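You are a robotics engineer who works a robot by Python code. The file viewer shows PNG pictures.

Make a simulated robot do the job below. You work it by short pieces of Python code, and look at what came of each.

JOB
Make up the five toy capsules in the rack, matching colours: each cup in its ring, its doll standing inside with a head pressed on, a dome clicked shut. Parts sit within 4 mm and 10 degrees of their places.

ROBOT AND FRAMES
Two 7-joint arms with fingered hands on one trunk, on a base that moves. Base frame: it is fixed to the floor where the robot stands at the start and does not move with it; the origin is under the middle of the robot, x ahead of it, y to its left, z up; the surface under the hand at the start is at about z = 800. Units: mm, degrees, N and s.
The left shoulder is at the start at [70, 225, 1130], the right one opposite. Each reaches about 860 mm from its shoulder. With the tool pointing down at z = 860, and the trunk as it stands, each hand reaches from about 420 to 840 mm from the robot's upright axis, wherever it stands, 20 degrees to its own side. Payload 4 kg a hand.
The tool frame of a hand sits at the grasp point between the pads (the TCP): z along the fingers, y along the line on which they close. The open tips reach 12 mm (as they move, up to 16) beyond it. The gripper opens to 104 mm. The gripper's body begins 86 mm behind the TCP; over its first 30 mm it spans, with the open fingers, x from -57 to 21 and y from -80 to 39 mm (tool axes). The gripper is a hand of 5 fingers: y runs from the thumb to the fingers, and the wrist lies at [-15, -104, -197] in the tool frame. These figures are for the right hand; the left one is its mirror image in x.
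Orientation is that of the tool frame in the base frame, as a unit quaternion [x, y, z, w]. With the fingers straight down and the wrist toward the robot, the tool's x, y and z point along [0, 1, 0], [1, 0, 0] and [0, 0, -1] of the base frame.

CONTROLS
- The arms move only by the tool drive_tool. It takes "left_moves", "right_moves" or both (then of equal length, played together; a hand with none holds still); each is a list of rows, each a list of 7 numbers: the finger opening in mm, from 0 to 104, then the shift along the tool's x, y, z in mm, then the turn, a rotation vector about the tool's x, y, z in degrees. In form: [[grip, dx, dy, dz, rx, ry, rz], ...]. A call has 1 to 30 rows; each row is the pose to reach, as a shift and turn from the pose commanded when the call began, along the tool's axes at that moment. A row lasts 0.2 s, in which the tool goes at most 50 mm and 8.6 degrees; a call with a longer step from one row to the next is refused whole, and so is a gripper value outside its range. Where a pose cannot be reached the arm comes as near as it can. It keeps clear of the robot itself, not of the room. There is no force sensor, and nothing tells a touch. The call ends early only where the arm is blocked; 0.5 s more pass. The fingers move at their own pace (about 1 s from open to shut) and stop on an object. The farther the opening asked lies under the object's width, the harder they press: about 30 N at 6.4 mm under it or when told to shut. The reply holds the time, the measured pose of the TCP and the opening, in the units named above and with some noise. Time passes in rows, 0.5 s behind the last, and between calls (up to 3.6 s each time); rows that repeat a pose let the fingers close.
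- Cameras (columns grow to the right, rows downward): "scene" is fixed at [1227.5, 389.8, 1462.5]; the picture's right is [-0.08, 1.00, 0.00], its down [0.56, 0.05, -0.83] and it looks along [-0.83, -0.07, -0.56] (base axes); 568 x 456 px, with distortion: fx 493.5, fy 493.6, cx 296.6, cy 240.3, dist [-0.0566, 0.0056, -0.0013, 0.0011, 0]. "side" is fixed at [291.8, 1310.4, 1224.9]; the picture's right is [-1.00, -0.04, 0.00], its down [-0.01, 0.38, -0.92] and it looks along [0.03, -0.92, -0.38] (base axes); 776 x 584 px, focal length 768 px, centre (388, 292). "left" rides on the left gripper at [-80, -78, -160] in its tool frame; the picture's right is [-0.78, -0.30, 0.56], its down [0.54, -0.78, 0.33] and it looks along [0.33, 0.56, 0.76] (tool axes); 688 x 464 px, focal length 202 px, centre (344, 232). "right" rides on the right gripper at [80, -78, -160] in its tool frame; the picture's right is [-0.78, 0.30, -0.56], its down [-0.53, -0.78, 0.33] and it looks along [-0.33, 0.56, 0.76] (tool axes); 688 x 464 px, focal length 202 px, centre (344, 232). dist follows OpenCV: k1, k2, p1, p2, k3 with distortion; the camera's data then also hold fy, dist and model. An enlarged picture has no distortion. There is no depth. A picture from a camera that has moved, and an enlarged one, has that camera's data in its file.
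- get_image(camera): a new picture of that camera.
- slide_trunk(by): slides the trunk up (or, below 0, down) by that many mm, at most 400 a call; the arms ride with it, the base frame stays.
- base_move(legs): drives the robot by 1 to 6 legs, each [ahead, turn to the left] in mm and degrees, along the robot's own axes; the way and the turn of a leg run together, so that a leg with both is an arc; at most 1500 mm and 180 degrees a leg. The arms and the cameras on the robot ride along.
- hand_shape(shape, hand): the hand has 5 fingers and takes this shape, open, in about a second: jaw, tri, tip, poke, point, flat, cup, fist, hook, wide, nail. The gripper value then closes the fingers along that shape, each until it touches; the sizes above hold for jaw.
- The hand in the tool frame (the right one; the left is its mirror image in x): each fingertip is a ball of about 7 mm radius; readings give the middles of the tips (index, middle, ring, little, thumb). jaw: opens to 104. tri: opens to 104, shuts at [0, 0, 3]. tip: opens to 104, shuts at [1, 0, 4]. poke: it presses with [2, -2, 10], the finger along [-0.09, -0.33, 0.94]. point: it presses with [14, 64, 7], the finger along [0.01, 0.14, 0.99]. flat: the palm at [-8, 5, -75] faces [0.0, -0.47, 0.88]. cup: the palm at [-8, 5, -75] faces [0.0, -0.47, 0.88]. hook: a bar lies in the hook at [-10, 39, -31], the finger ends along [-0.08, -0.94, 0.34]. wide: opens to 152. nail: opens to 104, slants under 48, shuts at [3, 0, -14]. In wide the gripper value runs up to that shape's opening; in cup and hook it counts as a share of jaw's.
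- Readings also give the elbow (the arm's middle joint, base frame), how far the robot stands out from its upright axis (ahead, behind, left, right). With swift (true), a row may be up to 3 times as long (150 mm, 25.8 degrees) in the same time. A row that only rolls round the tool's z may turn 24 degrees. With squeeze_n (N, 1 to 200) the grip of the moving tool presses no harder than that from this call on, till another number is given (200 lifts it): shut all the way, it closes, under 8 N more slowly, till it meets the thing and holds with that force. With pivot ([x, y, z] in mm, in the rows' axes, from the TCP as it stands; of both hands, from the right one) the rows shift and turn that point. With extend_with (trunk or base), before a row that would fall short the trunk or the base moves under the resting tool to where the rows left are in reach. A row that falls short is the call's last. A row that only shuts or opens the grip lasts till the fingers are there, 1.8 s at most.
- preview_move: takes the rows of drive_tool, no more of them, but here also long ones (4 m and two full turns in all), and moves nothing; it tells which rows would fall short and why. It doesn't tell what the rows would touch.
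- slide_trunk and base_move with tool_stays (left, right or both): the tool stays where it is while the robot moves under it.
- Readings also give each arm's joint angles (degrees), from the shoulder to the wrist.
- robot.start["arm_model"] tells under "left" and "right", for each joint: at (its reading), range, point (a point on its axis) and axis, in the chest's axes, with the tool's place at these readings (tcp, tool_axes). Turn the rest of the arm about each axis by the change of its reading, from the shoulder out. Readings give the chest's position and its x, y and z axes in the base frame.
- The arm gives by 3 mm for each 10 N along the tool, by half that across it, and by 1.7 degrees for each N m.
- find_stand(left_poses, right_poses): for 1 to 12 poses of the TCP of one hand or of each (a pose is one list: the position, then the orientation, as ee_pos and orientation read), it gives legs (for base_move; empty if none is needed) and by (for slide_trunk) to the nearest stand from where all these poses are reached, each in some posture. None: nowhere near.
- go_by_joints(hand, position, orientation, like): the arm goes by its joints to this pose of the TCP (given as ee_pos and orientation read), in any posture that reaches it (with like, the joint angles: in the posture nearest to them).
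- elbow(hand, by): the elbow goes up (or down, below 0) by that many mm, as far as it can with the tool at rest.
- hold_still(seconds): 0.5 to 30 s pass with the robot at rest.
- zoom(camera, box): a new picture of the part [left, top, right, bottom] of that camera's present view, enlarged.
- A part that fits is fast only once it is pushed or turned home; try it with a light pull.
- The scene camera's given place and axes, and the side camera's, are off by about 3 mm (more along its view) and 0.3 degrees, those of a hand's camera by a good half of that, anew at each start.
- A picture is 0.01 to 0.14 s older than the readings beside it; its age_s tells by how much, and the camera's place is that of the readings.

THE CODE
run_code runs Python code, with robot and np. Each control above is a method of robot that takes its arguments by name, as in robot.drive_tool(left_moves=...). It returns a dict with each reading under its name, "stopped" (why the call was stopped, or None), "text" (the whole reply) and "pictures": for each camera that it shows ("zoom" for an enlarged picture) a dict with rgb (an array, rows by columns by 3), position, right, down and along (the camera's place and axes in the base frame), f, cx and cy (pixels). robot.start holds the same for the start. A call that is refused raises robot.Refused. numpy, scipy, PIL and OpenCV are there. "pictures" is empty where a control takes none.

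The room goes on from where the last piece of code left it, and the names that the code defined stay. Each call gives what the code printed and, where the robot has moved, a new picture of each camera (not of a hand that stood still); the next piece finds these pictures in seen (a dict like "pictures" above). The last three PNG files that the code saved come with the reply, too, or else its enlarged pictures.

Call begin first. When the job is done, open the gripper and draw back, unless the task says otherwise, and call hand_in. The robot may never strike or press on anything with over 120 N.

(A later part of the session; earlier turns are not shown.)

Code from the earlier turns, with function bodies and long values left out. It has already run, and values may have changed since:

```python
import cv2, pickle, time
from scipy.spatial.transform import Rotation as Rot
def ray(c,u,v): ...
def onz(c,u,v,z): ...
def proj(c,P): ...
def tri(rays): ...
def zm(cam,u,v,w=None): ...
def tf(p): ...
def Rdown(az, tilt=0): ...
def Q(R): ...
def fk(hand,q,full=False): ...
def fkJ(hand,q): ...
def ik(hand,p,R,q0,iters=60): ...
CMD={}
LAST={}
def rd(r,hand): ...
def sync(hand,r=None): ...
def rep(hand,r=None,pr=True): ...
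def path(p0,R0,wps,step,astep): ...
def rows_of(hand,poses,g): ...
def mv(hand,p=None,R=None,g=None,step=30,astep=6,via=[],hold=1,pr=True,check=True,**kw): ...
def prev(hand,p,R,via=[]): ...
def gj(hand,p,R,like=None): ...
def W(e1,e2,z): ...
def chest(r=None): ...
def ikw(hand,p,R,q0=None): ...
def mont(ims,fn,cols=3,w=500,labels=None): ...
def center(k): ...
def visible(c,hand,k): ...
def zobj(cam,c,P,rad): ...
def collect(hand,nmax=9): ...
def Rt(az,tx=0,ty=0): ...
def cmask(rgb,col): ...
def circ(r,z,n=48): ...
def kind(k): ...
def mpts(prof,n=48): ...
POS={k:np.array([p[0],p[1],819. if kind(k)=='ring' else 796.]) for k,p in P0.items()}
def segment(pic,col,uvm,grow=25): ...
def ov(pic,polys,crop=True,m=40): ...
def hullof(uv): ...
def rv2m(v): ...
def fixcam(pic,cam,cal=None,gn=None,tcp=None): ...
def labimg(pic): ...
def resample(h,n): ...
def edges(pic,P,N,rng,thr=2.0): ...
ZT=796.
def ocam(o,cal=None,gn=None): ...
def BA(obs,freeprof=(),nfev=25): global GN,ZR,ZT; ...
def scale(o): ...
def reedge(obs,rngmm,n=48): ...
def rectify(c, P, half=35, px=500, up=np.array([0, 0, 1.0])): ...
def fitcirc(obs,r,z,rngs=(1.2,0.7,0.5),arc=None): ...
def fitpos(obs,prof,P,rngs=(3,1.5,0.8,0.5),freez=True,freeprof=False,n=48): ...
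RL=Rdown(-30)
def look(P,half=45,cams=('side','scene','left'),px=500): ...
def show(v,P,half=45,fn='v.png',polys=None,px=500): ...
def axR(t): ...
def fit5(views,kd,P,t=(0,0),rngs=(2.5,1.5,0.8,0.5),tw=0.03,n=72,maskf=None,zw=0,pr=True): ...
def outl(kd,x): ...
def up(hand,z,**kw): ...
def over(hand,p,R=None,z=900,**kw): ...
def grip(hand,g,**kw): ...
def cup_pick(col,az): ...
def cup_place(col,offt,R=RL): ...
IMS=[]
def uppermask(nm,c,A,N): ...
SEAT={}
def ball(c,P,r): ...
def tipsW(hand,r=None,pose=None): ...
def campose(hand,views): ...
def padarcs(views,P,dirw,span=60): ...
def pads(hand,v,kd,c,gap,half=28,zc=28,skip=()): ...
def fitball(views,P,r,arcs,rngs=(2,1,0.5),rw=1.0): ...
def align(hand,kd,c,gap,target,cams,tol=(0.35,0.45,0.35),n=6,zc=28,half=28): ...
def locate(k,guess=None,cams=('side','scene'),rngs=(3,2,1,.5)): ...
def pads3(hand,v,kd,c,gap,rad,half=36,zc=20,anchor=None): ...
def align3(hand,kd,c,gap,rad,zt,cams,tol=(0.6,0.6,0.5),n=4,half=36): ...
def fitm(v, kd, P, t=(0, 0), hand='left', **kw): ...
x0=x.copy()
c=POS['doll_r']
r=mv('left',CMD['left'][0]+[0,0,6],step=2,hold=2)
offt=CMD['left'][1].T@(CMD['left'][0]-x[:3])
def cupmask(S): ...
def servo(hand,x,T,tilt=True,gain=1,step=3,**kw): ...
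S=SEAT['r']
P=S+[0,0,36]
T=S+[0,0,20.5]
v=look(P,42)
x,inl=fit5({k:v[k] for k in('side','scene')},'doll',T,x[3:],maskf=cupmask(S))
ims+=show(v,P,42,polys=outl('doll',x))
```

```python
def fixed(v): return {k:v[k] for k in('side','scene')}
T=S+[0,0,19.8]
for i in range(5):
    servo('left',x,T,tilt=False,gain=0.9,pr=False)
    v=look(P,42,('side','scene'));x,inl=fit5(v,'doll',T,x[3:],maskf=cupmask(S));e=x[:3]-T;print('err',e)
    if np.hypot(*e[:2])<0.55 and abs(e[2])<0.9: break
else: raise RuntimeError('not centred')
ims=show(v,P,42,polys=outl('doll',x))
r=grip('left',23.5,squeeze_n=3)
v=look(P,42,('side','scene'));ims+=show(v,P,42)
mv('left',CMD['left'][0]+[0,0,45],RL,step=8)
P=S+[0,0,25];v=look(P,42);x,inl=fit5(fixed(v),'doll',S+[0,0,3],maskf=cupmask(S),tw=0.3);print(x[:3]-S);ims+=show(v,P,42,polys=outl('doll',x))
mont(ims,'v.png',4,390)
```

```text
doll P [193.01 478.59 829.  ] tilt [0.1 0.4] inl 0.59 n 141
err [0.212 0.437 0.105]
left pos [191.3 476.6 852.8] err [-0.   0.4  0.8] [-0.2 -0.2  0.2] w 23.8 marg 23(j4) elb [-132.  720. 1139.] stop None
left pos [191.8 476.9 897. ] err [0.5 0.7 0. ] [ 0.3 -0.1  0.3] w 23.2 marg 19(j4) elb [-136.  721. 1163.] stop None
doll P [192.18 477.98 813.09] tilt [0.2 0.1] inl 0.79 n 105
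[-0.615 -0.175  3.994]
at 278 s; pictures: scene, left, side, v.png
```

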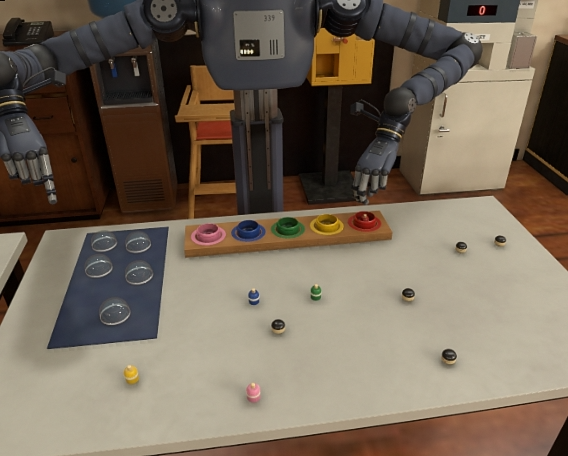

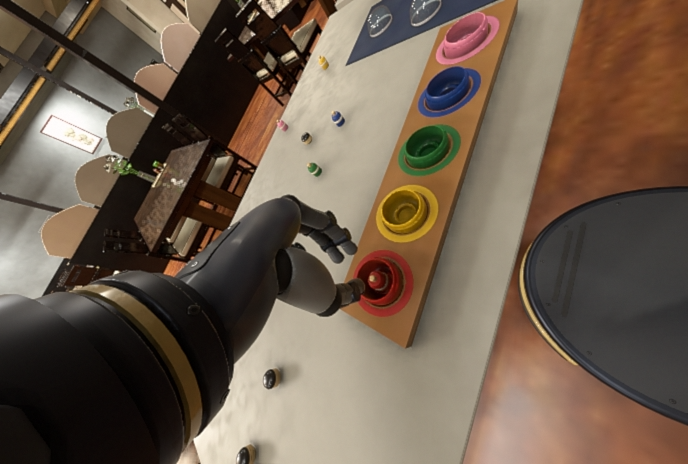

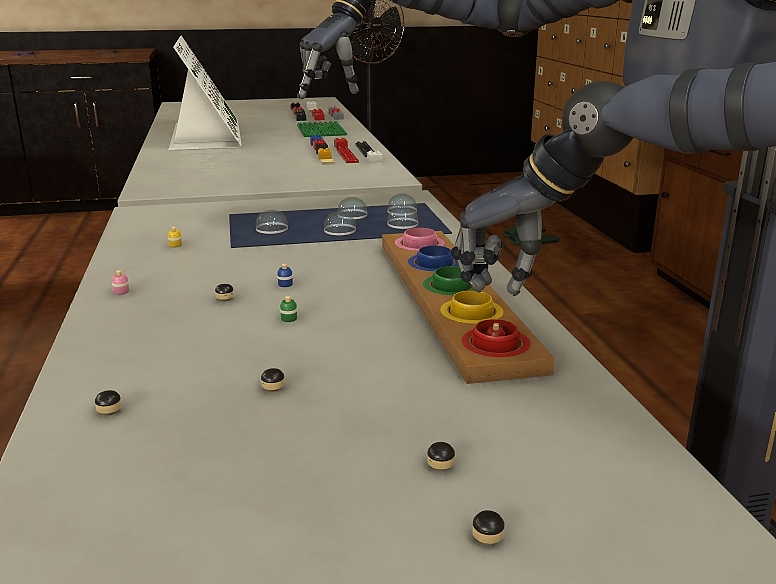

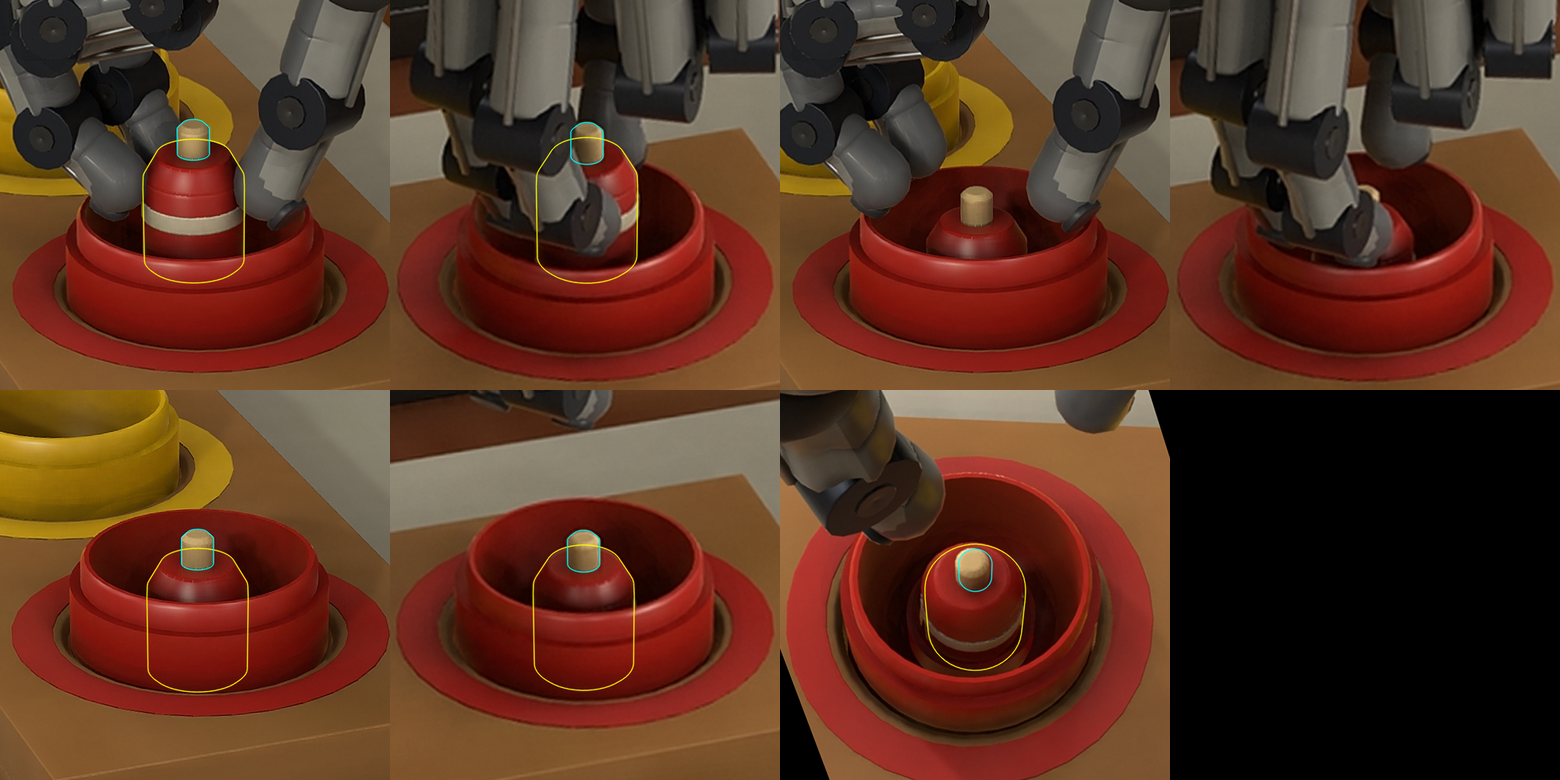

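```python
def align3(hand,kd,c,gap,rad,tgt,cams,tol=(0.7,0.7,0.55),n=5,half=36):
    tgt=np.array(tgt,float);zt=-tgt[2]
    for i in range(n):
        v=look(c+[0,0,zt],half,cams);mid,ims=pads3(hand,v,kd,c,gap,rad,half,zt);e=mid-tgt
        if (np.abs(e)<tol).all() or i==n-1: break
        assert np.abs(e).max()<4.5,e
        mv(hand,CMD[hand][0]-CMD[hand][1]@e*(1 if i==0 else 0.8),step=2,hold=1,pr=False)
    return e,ims
def doll_pick(col,az):
    c=POS['doll_'+col];R=Rdown(az);g0=c+R@[-1.5,-1.3,0]
    t=prev('left',g0+[0,0,23],R,via=[(g0+[0,0,90],R)]);assert t.startswith('every'),t
    over('left',g0+[0,0,55],R,z=895,g=32)
    mv('left',g0+[0,0,23.2],step=6,hold=2)
    e,ims=align3('left','doll',c,32,11,(-1.5,0.8,-19.8),('side','left'));IMS.extend(ims);assert np.abs(e).max()<1.2,e
    r=grip('left',0,squeeze_n=3);robot.hold_still(seconds=1)
    r=mv('left',CMD['left'][0]+[0,0,6],step=2,hold=2)
    P=c+[0,0,24];v=look(P,36);x,inl=fitm(v,'doll',c+[0,0,6]);IMS.extend(show(v,P,36,polys=outl('doll',x)))
    offt=CMD['left'][1].T@(CMD['left'][0]-x[:3]);print(offt)
    assert inl>0.4 and np.abs(x[3:]).max()<5 and x[2]>ZT+3
    return offt
DOLL={'r':x[:3].copy()}
def doll_place(col,offt,R=RL):
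    S=SEAT[col];T=S+[0,0,36]
    over('left',T+R@offt,R,z=890,step=20,hold=2)
    P=T+[0,0,8];v=look(P,42);x,inl=fitm(v,'doll',T,rngs=(3.5,2.5,1.5,.8,.5));print('err',x[:3]-T);IMS.extend(show(v,P,42,polys=outl('doll',x)))
    assert inl>0.4 and np.abs(x[3:]).max()<6
    T=S+[0,0,24];servo('left',x,T,pr=False);P=S+[0,0,36]
    v=look(P,42,('side','scene'));x,inl=fit5(v,'doll',T,maskf=cupmask(S),tw=0.1);assert inl>0.35 and np.abs(x[3:]).max()<2.5
    T=S+[0,0,20.0]
    for i in range(7):
        servo('left',x,T,tilt=False,gain=0.9,pr=False)
        v=look(P,42,('side','scene'));x,inl=fit5(v,'doll',T,x[3:],maskf=cupmask(S),tw=0.3);e=x[:3]-T;print('err',e);assert inl>0.35 and np.abs(e).max()<3
        if np.hypot(*e[:2])<0.55 and abs(e[2])<0.9: break
    else: raise RuntimeError('not centred')
    IMS.extend(show(v,P,42,polys=outl('doll',x)))
    r=grip('left',23.5,squeeze_n=3)
    mv('left',CMD['left'][0]+[0,0,45],R,step=8)
    P=S+[0,0,25];v=look(P,42);x,inl=fit5(fixed(v),'doll',S+[0,0,4],maskf=cupmask(S),tw=0.3);print('SEATED?',x[:3]-S);IMS.extend(show(v,P,42,polys=outl('doll',x)));DOLL[col]=x[:3]
def flush(cols=5,w=310):
    if IMS: mont(IMS,'v.png',cols,w)
    IMS.clear()
IMS=[]
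try:
    o_=doll_pick('g',-15);doll_place('g',o_)
finally: flush()
```

```text
left pos [455.8 371.4 854.6] err [ 1.   0.8 -1.4] [ 0.1 -0.2  0.2] w 30.9 marg 43(j2) elb [  86.  562. 1083.] stop None
left pos [454.2 371.9 823.3] err [-0.6  1.3 -0.9] [ 0.1 -0.2  0.2] w 30.9 marg 42(j2) elb [  83.  550. 1069.] stop None
d [-0.8 -0.9  0.3] inl 0.84 idx [-10.   21.4 -19.2] mid [  8.   21.5 -18.7] thb [ -1.6 -25.  -19.9] tool [-8.5 24.2  1.9] [ 9.5 24.3  2.4] [  0.  -22.2   1.2] => [ -1.29  -0.08 -19.42]
d [-0.6  0.9  0.2] inl 0.76 idx [-10.6  22.9 -19.9] mid [  7.4  23.  -19.3] thb [ -2.2 -23.6 -20.6] tool [-8.1 24.   2.1] [ 9.9 24.1  2.6] [  0.3 -22.5   1.3] => [ -1.94   1.37 -20.11]
left pos [455.4 370.6 823.4] err [-0.2  0.4 -1.2] [ 0.1 -0.2  0.2] w 14.7 marg 42(j2) elb [  83.  551. 1074.] stop None
left pos [456.  370.  829.4] err [ 0.4 -0.2 -1.2] [ 0.1 -0.2  0.2] w 14.3 marg 42(j2) elb [  84.  553. 1072.] stop None
  handcam tilt [-1.7  2.6] inl 0.69
doll P [456.16 372.67 806.56] tilt [-1.1  1.9] inl 0.68
[ -2.504   0.124 -24.023]
left pos [232.6 292.4 870.5] err [-1.8  0.7  1.4] [ 0.2 -0.   0.2] w 14.3 marg 24(j4) elb [  -2.  626. 1054.] stop None
  handcam tilt [-1.3  4.4] inl 0.70
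doll P [234.76 294.23 846.71] tilt [-0.   2.5] inl 0.57
err [-0.796  0.304  1.612]
doll P [236.59 293.85 831.98] tilt [-0.3 -0.5] inl 0.63 n 152
doll P [235.81 294.13 829.62] tilt [-0.3 -0.5] inl 0.66 n 140
err [0.26  0.211 0.52 ]
left pos [233.6 291.7 852.8] err [ 0.3  0.2 -0.1] [-0.2  0.3  0.2] w 22.2 marg 25(j4) elb [ -12.  625. 1048.] stop None
left pos [233.6 291.3 897.5] err [ 0.3 -0.2 -0.4] [ 0.1 -0.4  0.3] w 23.9 marg 21(j4) elb [   6.  632. 1068.] stop None
doll P [235.56 294.24 813.13] tilt [ 0.3 -0.2] inl 0.74 n 107
SEATED? [0.003 0.321 4.038]
at 296 s; pictures: scene, left, side, v.png
```

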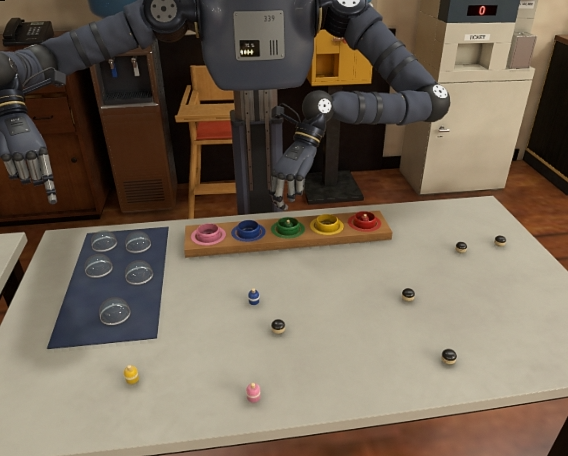

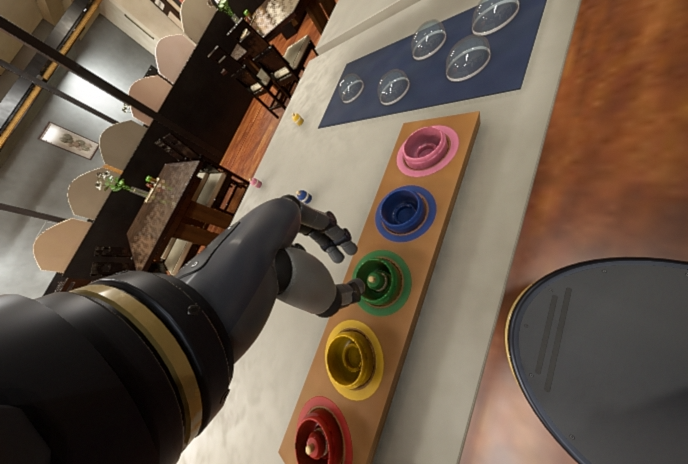

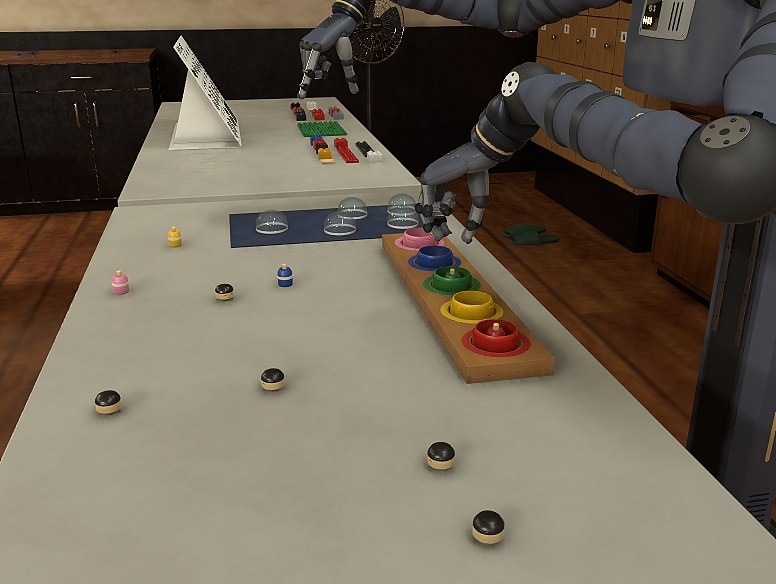

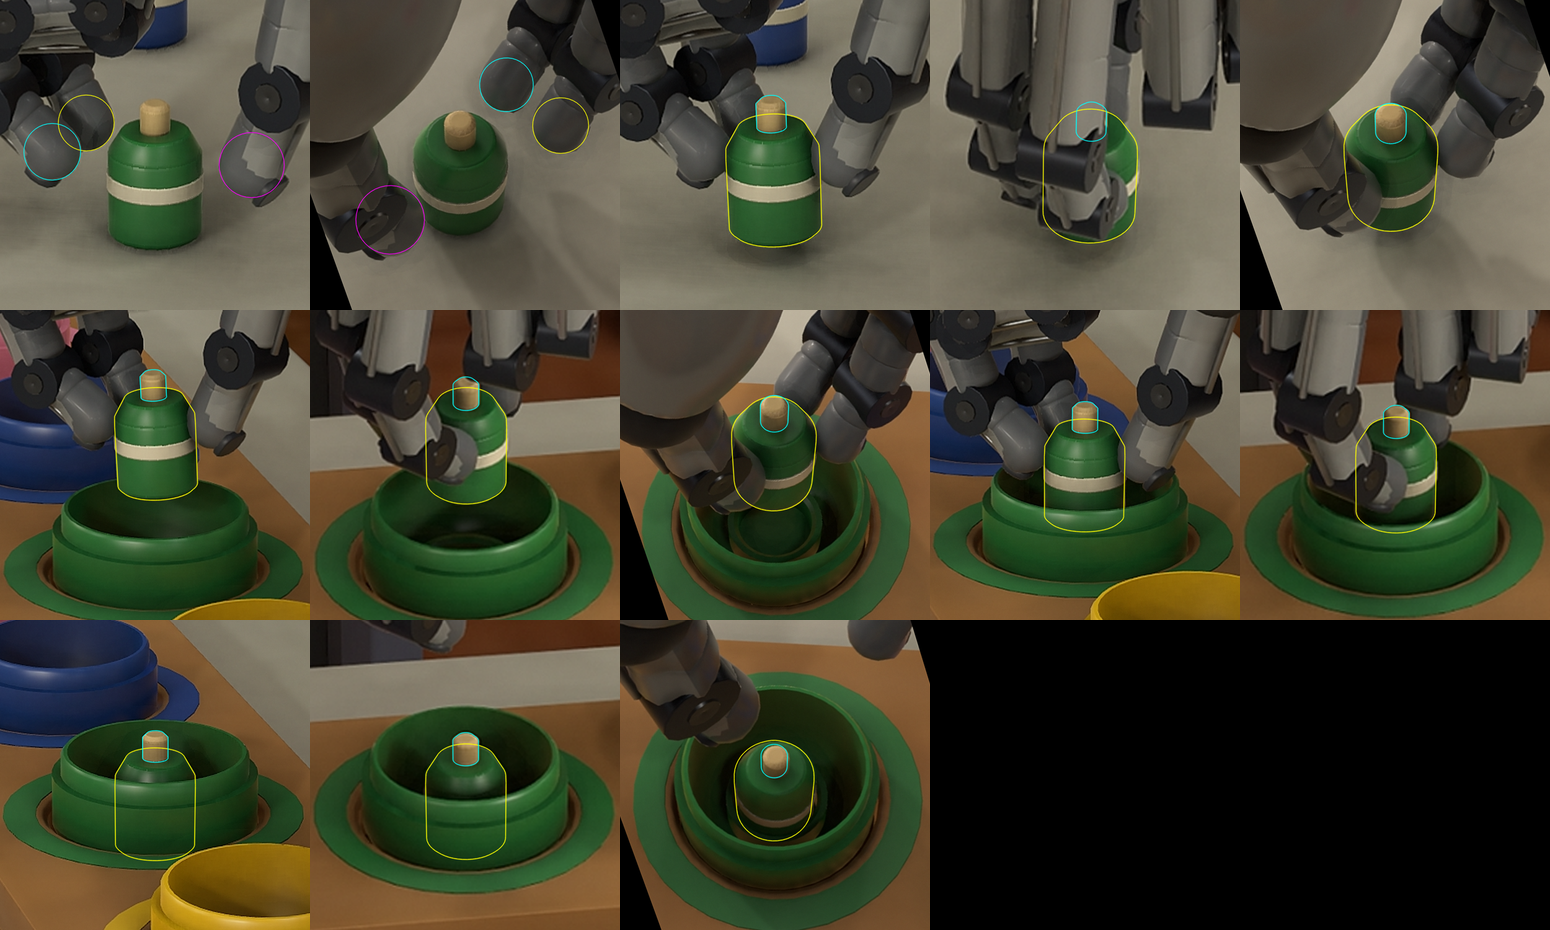

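```python
try:
    o_=doll_pick('b',-20);doll_place('b',o_)
finally: flush()
```

```text
left pos [480.1 246.6 855. ] err [ 1. -0. -1.] [ 0.   0.2 -0. ] w 31.6 marg 25(j2) elb [ 131.  467. 1087.] stop None
left pos [479.4 247.4 822.4] err [ 0.3  0.8 -1.8] [ 0.1  0.2 -0. ] w 31.6 marg 24(j2) elb [ 124.  457. 1073.] stop None
d [ 0.6  0.3 -0.7] inl 0.80 idx [ -9.3  22.5 -18.9] mid [  8.3  22.7 -19.1] thb [ -0.2 -23.7 -20.6] tool [-8.9 23.5  3.3] [ 8.7 23.7  3.2] [  0.2 -22.7   1.6] => [ -0.37   1.05 -19.8 ]
d [-0.6  0.9  0. ] inl 0.83 idx [-10.6  22.  -18.8] mid [  7.2  22.4 -18.9] thb [ -1.4 -23.9 -20.4] tool [-8.7 23.2  3.1] [ 9.1 23.6  3. ] [  0.5 -22.8   1.5] => [ -1.54   0.83 -19.61]
left pos [478.3 246.4 824.4] err [-0.2  0.7  0.2] [ 0.   0.2 -0. ] w 15.5 marg 24(j2) elb [ 124.  457. 1073.] stop None
left pos [478.7 244.9 830.8] err [ 0.2 -0.8  0.6] [ 0.   0.2 -0. ] w 12.1 marg 24(j2) elb [ 125.  456. 1077.] stop None
  handcam tilt [-2.9 -0.8] inl 0.78
doll P [480.66 247.32 806.9 ] tilt [-2.2 -1.5] inl 0.69
[ -2.295  -1.441 -23.312]
left pos [255.3 199.1 867.7] err [-0.  -0.9 -0.7] [-0.1 -0.2 -0.2] w 13.9 marg 33(j4) elb [  51.  551. 1034.] stop None
  handcam tilt [-1.2  0.1] inl 0.69
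doll P [256.99 202.26 845.61] tilt [-0.6  0.4] inl 0.61
err [-0.734  0.982  0.555]
doll P [257.72 201.58 832.89] tilt [1.4 0. ] inl 0.57 n 159
doll P [257.53 201.1  829.44] tilt [1.5 0. ] inl 0.62 n 135
err [-0.191 -0.169  0.38 ]
left pos [255.8 198.5 852. ] err [-0.1 -0.  -0.3] [ 0.  -0.  -0.1] w 23.7 marg 35(j4) elb [  47.  550. 1031.] stop None
left pos [255.7 197.4 897. ] err [-0.2 -1.1 -0.3] [-0.1 -0.1  0. ] w 23.3 marg 31(j4) elb [  62.  551. 1044.] stop None
doll P [257.32 200.48 813.05] tilt [-0.2  0.1] inl 0.73 n 106
SEATED? [-0.405 -0.795  3.997]
at 314 s; pictures: scene, left, side, v.png
```

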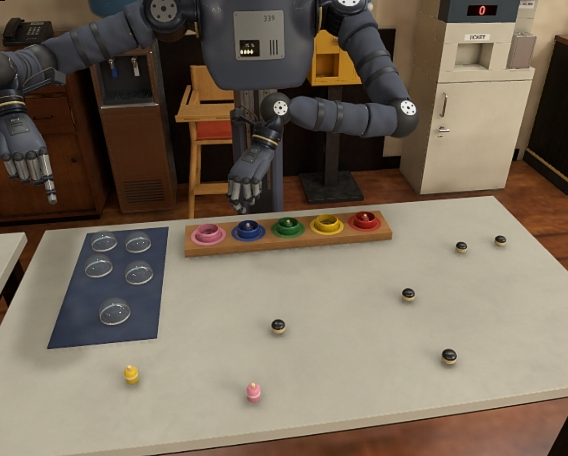

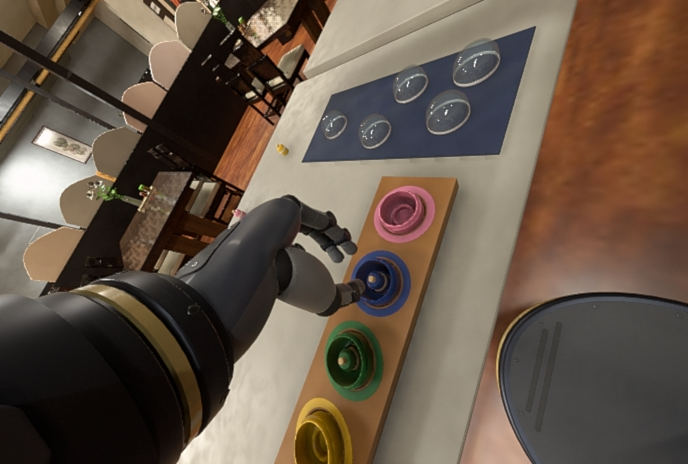

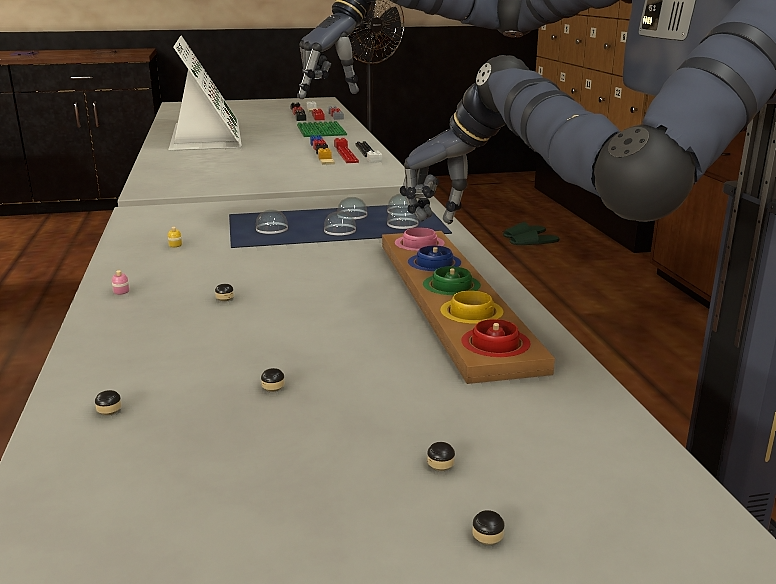

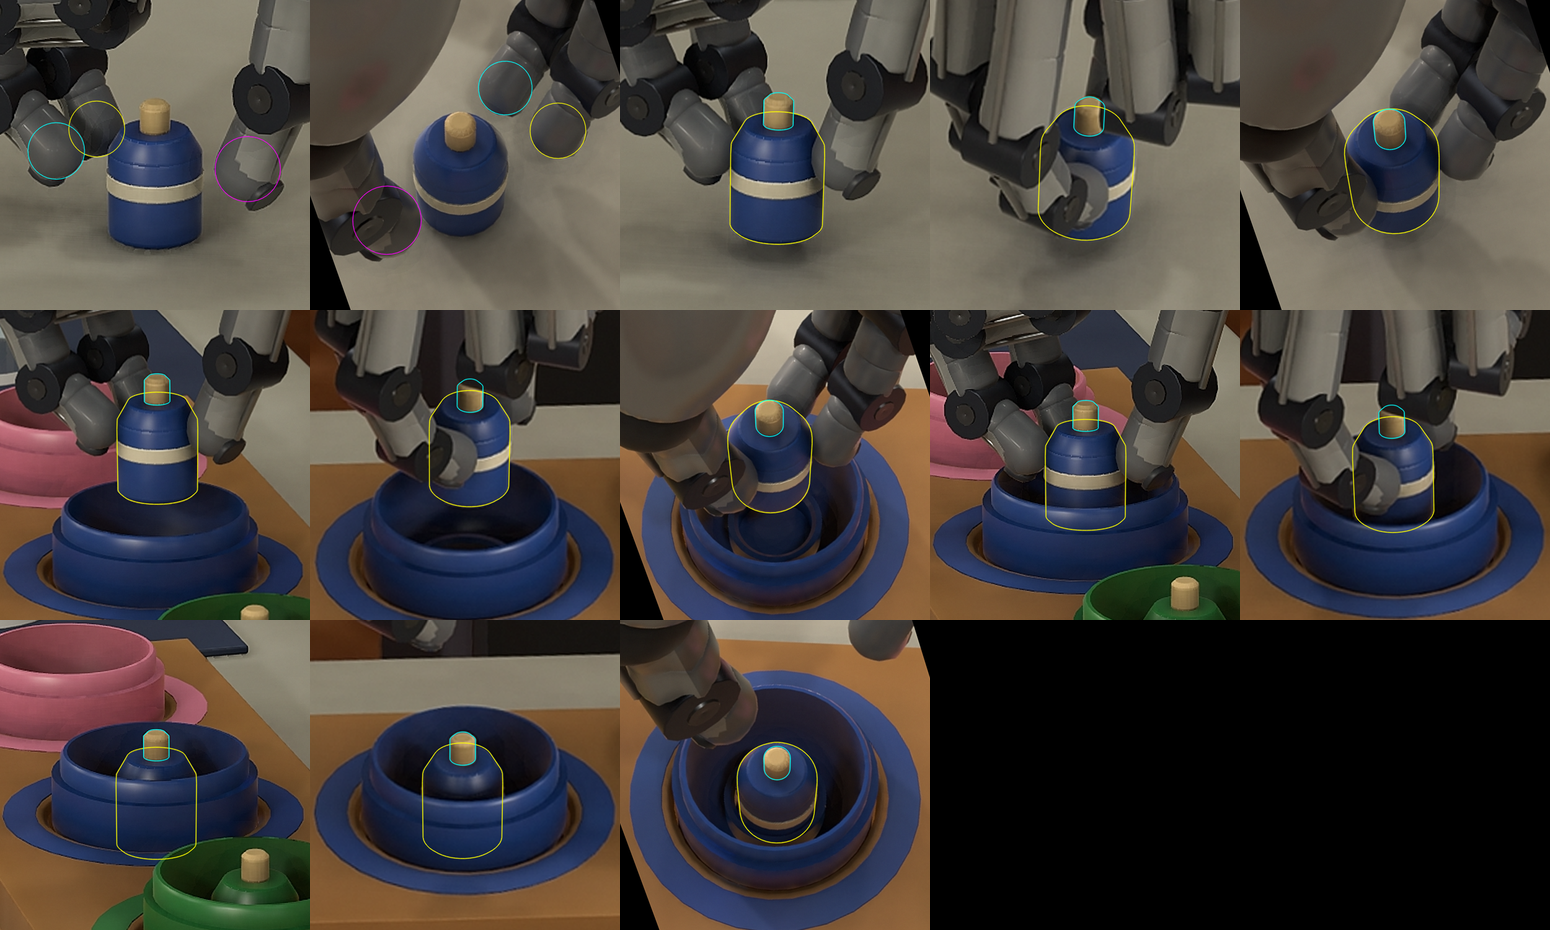

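```python
q=LAST['r']['left_joint angles'];print(q,LAST['r']['robot x, y, heading'],LAST['r']['chest position'])
for fw in [100,130]:
  for hd in [13.4,0,-12,-22]:
    b=np.array([-167+fw*np.cos(np.radians(13.4)),170.6+fw*np.sin(np.radians(13.4)),1250]);Rc=Rot.from_euler('z',hd,degrees=True).as_matrix()
    s=''
    for k,az in [('doll_p',-10),('doll_y',-15),('h4',5)]:
        for z in [22,90]:
            qq,e,m,el=ik('left',Rc.T@(POS[k]+[0,0,z]-b),Rc.T@Rdown(az),q);s+=' %s:%s(q4 %.0f)'%(k,'%.0f'%m if e<2 else 'no',qq[3])
    print(fw,hd,s)
```

```text
[48.6, 19.4, -77.2, 113.2, 28.2, -73.7, 42.7] [-167.0, 170.6, 13.5] [-165.8, 169.2, 1250.0]
100 13.4  doll_p:no(q4 20) doll_p:no(q4 19) doll_y:no(q4 19) doll_y:no(q4 19) h4:23(q4 25) h4:40(q4 42)
100 0  doll_p:no(q4 19) doll_p:no(q4 7) doll_y:no(q4 19) doll_y:no(q4 19) h4:51(q4 53) h4:61(q4 63)
100 -12  doll_p:34(q4 36) doll_p:47(q4 49) doll_y:no(q4 19) doll_y:no(q4 11) h4:64(q4 66) h4:70(q4 74)
100 -22  doll_p:53(q4 55) doll_p:61(q4 64) doll_y:28(q4 30) doll_y:38(q4 45) h4:68(q4 72) h4:61(q4 80)
130 13.4  doll_p:no(q4 19) doll_p:no(q4 19) doll_y:no(q4 19) doll_y:no(q4 19) h4:44(q4 46) h4:53(q4 56)
130 0  doll_p:14(q4 16) doll_p:29(q4 38) doll_y:no(q4 19) doll_y:no(q4 19) h4:63(q4 65) h4:66(q4 73)
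130 -12  doll_p:48(q4 51) doll_p:52(q4 61) doll_y:no(q4 10) doll_y:21(q4 34) h4:69(q4 75) h4:61(q4 83)
130 -22  doll_p:63(q4 65) doll_p:58(q4 74) doll_y:36(q4 45) doll_y:40(q4 56) h4:63(q4 80) h4:56(q4 88)
at 314 s; pictures: none, as the robot has not moved
```

```python
def base(legs):
    r=robot.base_move(legs=legs);LAST['r']=r;print('base',r['robot x, y, heading'],r['stopped'],r['chest position'])
    for h in('left','right'):
        p,R_=rd(r,h);az=np.degrees(np.arctan2(R_[1,1],R_[0,1]))
        CMD[h]=(p,Rdown(az) if R_[2,2]<-0.9999 else R_)
    assert not r['stopped']
    return r
mv('left',W(430,330,940),Rdown(-5))
base([[120,0],[0,-35]])
try:
    o_=doll_pick('p',-15)
finally: flush()
```

```text
left pos [340.6 423.5 941.8] err [ 2.5 -0.1  1.8] [-0.1 -0.1 -0.1] w 23.3 marg 35(j4) elb [   7.  653. 1100.] stop None
base [-47.7, 200.0, -21.6] None [-49.1, 196.7, 1250.1]
left pos [714.9 282.7 855.3] err [ 0.7  1.3 -0.7] [-0.3  0.2  0. ] w 29.8 marg 64(j4) elb [ 366.  501. 1101.] stop None
left pos [712.5 282.  824.7] err [-1.7  0.6  0.5] [-0.3  0.2  0. ] w 29.8 marg 60(j4) elb [ 365.  493. 1089.] stop None
d [-0.2 -0.2  2.1] inl 0.88 idx [ -8.8  22.  -18.7] mid [  8.2  21.7 -19.9] thb [ -0.4 -24.4 -20.6] tool [-9.1 23.9  3.5] [ 8.  23.6  2.3] [ -0.7 -22.5   1.6] => [ -0.36   0.28 -19.94]
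d [-0.3 -0.9 -0.3] inl 0.86 idx [ -9.7  22.4 -18.6] mid [  8.2  23.  -18.1] thb [ -1.3 -24.1 -20.5] tool [-9.5 23.8  3.5] [ 8.4 24.4  4. ] [ -1.1 -22.6   1.6] => [ -1.04   0.99 -19.43]
left pos [713.7 280.8 823.3] err [-0.7  0.6 -0.8] [-0.3  0.2  0. ] w 16.2 marg 60(j4) elb [ 366.  493. 1088.] stop None
left pos [713.4 281.7 831.1] err [-1.   1.5  1. ] [-0.3  0.2  0. ] w 16.2 marg 61(j4) elb [ 365.  493. 1091.] stop None
  handcam tilt [-1.   1.7] inl 0.82
doll P [715.61 282.41 807.93] tilt [-1.   1.9] inl 0.70
[ -2.474  -0.563 -22.136]
at 328 s; pictures: scene, right, left, side, v.png
```

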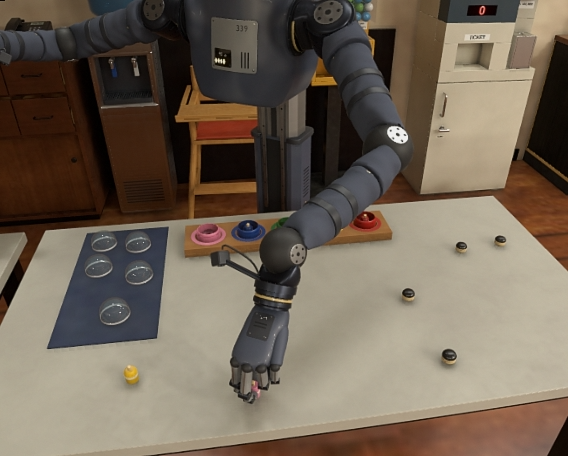

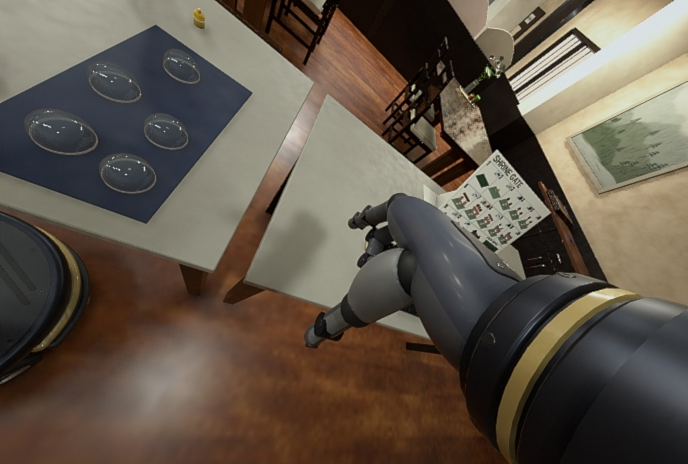

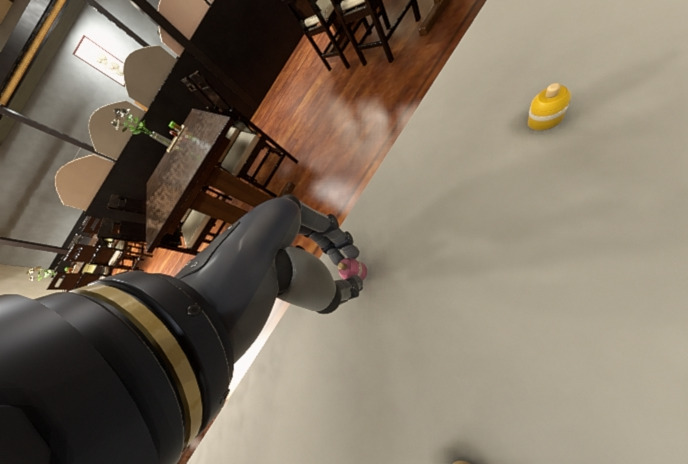

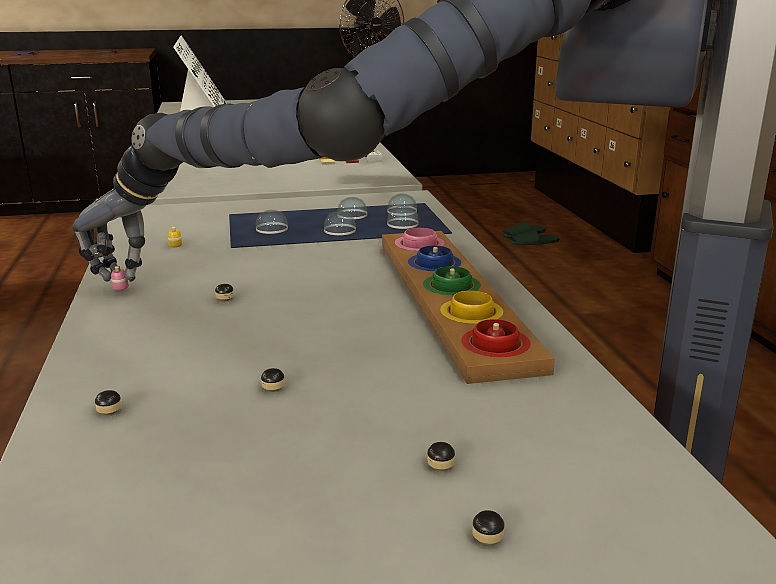

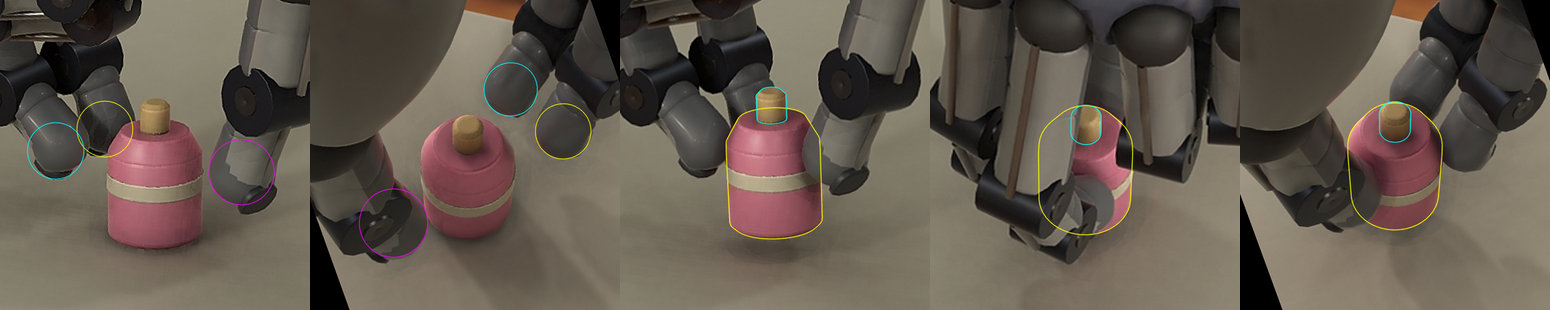

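```python
over('left',[500,150,910],Rdown(-45),z=910,step=25)
base([[0,35],[-120,0]])
try:
    doll_place('p',o_)
finally: flush()
```

```text
left pos [498.8 152.  912.4] err [-1.2  2.   2.4] [ 0.1  0.4 -0.1] w 14.1 marg 32(j4) elb [ 352.  536. 1100.] stop None
base [-168.5, 170.6, 13.6] None [-167.4, 171.3, 1251.1]
left pos [277.6 108.5 866.5] err [-0.8  0.7 -0.6] [ 0.1 -0.2 -0.2] w 13.8 marg 27(j2) elb [  84.  463. 1022.] stop None
  handcam tilt [-0.4 -1. ] inl 0.81
doll P [281.73 110.09 842.17] tilt [-0. -1.] inl 0.66
err [ 1.621  0.393 -2.812]
doll P [280.26 110.23 833.38] tilt [-0.2  0.8] inl 0.53 n 153
doll P [280.68 110.44 829.73] tilt [-0.2  1.3] inl 0.62 n 126
err [0.577 0.747 0.748]
doll P [279.52 110.26 829.91] tilt [0.  2.2] inl 0.58 n 132
err [-0.585  0.571  0.929]
doll P [280.02 109.66 828.1 ] tilt [-0.6  1.4] inl 0.56 n 123
err [-0.083 -0.036 -0.874]
left pos [276.5 108.4 851.2] err [-0.5  2.7 -1.3] [-0.2 -0.2 -0.3] w 23.3 marg 27(j2) elb [  84.  466. 1021.] stop None
left pos [276.5 107.  897.4] err [-0.5  1.3 -0.1] [ 0.  -0.3 -0.2] w 24.1 marg 26(j2) elb [  96.  463. 1037.] stop None
doll P [280.02 109.83 813.01] tilt [ 0. -0.] inl 0.70 n 103
SEATED? [-0.085  0.139  4.029]
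at 346 s; pictures: scene, right, left, side, v.png
```

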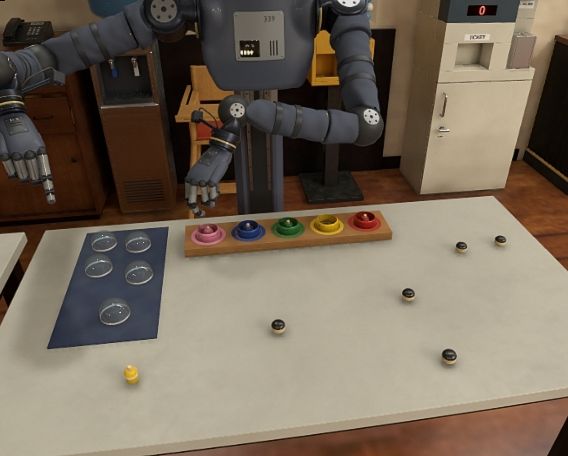

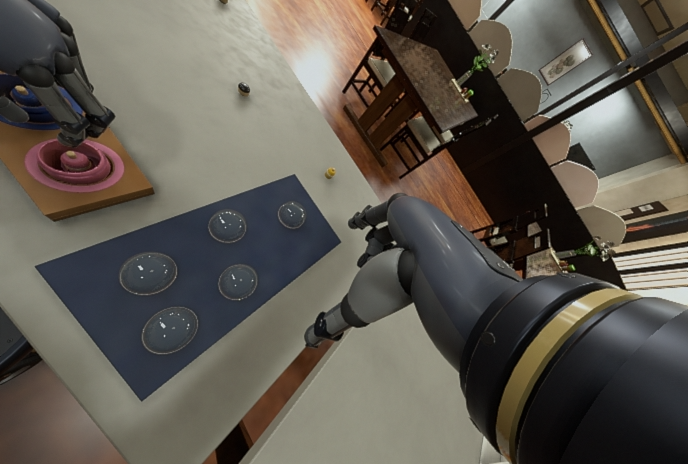

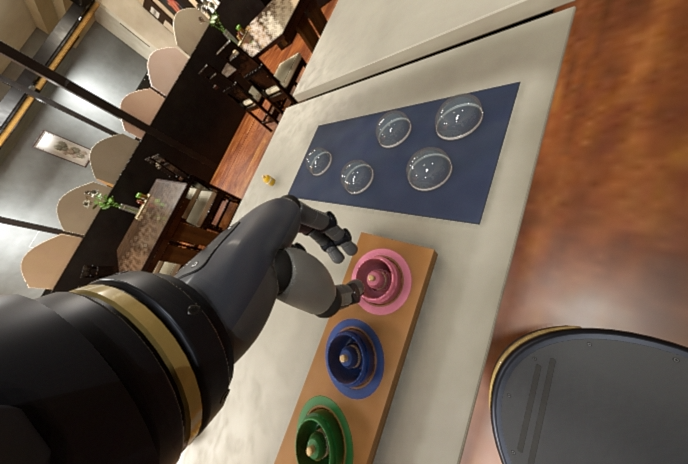

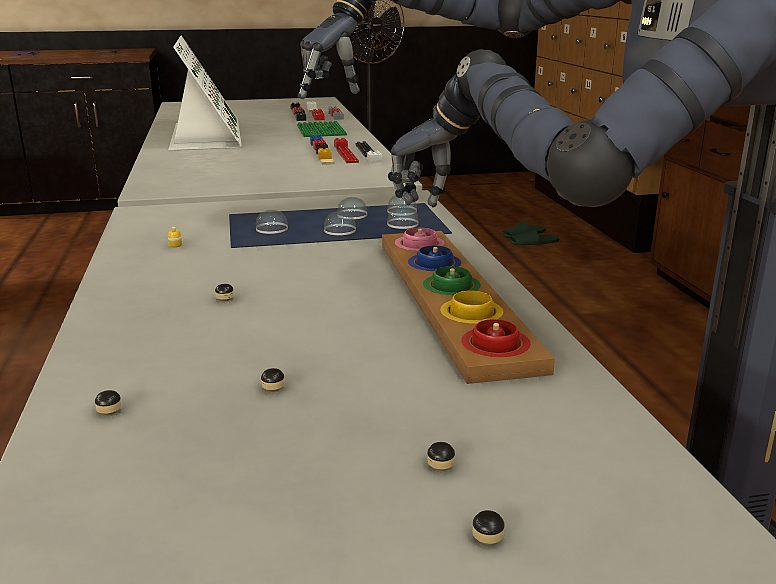

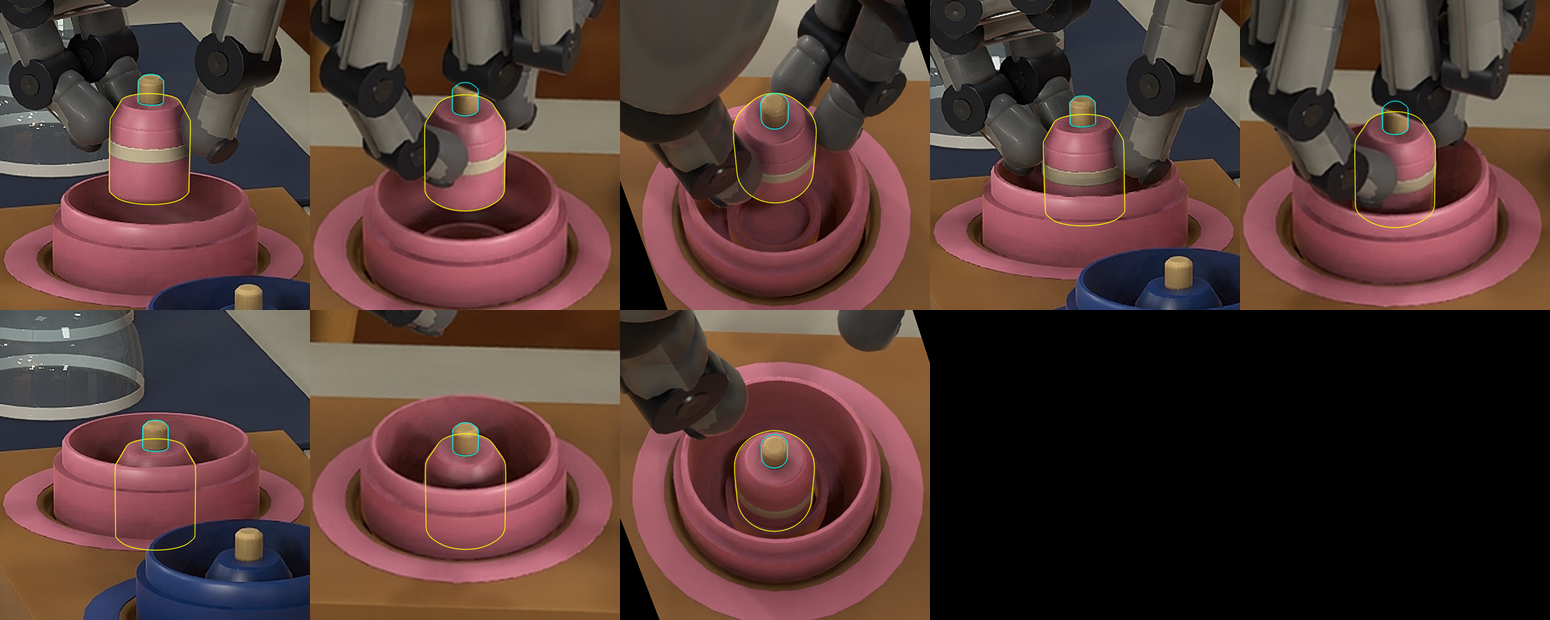

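```python
mv('left',W(430,330,940),Rdown(-5))
base([[125,0],[0,-37]])
try:
    o_=doll_pick('y',-15)
finally: flush()
```

```text
left pos [338.7 426.1 940.9] err [0.6 2.5 0.9] [-0.2 -0.2 -0.4] w 24.1 marg 34(j4) elb [   2.  651. 1086.] stop None
base [-40.4, 196.3, -24.2] None [-43.1, 200.3, 1250.6]
left pos [697.1  69.4 855.2] err [ 0.6 -0.  -0.8] [-0.2 -0.1 -0.3] w 31.6 marg 42(j2) elb [ 399.  345. 1084.] stop None
left pos [698.   68.7 822.8] err [ 1.5 -0.7 -1.4] [-0.2 -0.3 -0.3] w 31.6 marg 39(j2) elb [ 390.  333. 1078.] stop None
d [-0.8 -0.5  0.8] inl 0.83 idx [-10.7  23.9 -18.8] mid [  7.4  24.1 -17.8] thb [ -1.4 -22.8 -20.4] tool [-9.9 25.7  2.3] [ 8.2 25.9  3.3] [ -0.6 -21.    0.7] => [ -1.49   2.27 -19.34]
d [-1.3 -0.9  0.9] inl 0.86 idx [-10.9  22.4 -19.6] mid [  7.5  22.9 -18. ] thb [ -1.2 -23.9 -20.6] tool [-10.7  25.4   1.7] [ 7.7 26.   3.3] [ -1.  -20.8   0.7] => [ -1.45   1.13 -19.67]
left pos [695.4  68.9 823. ] err [ 0.3 -0.9 -1.7] [-0.2 -0.3 -0.3] w 16.7 marg 40(j2) elb [ 389.  335. 1074.] stop None
left pos [696.4  69.  830.6] err [ 1.3 -0.8 -0.1] [-0.2 -0.3 -0.3] w 16.4 marg 40(j2) elb [ 392.  340. 1075.] stop None
  handcam tilt [-2.2  0.4] inl 0.80
doll P [696.4   70.87 806.96] tilt [-0.6  1.5] inl 0.60
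[ -1.358  -0.994 -23.703]
at 360 s; pictures: scene, right, left, side, v.png
```

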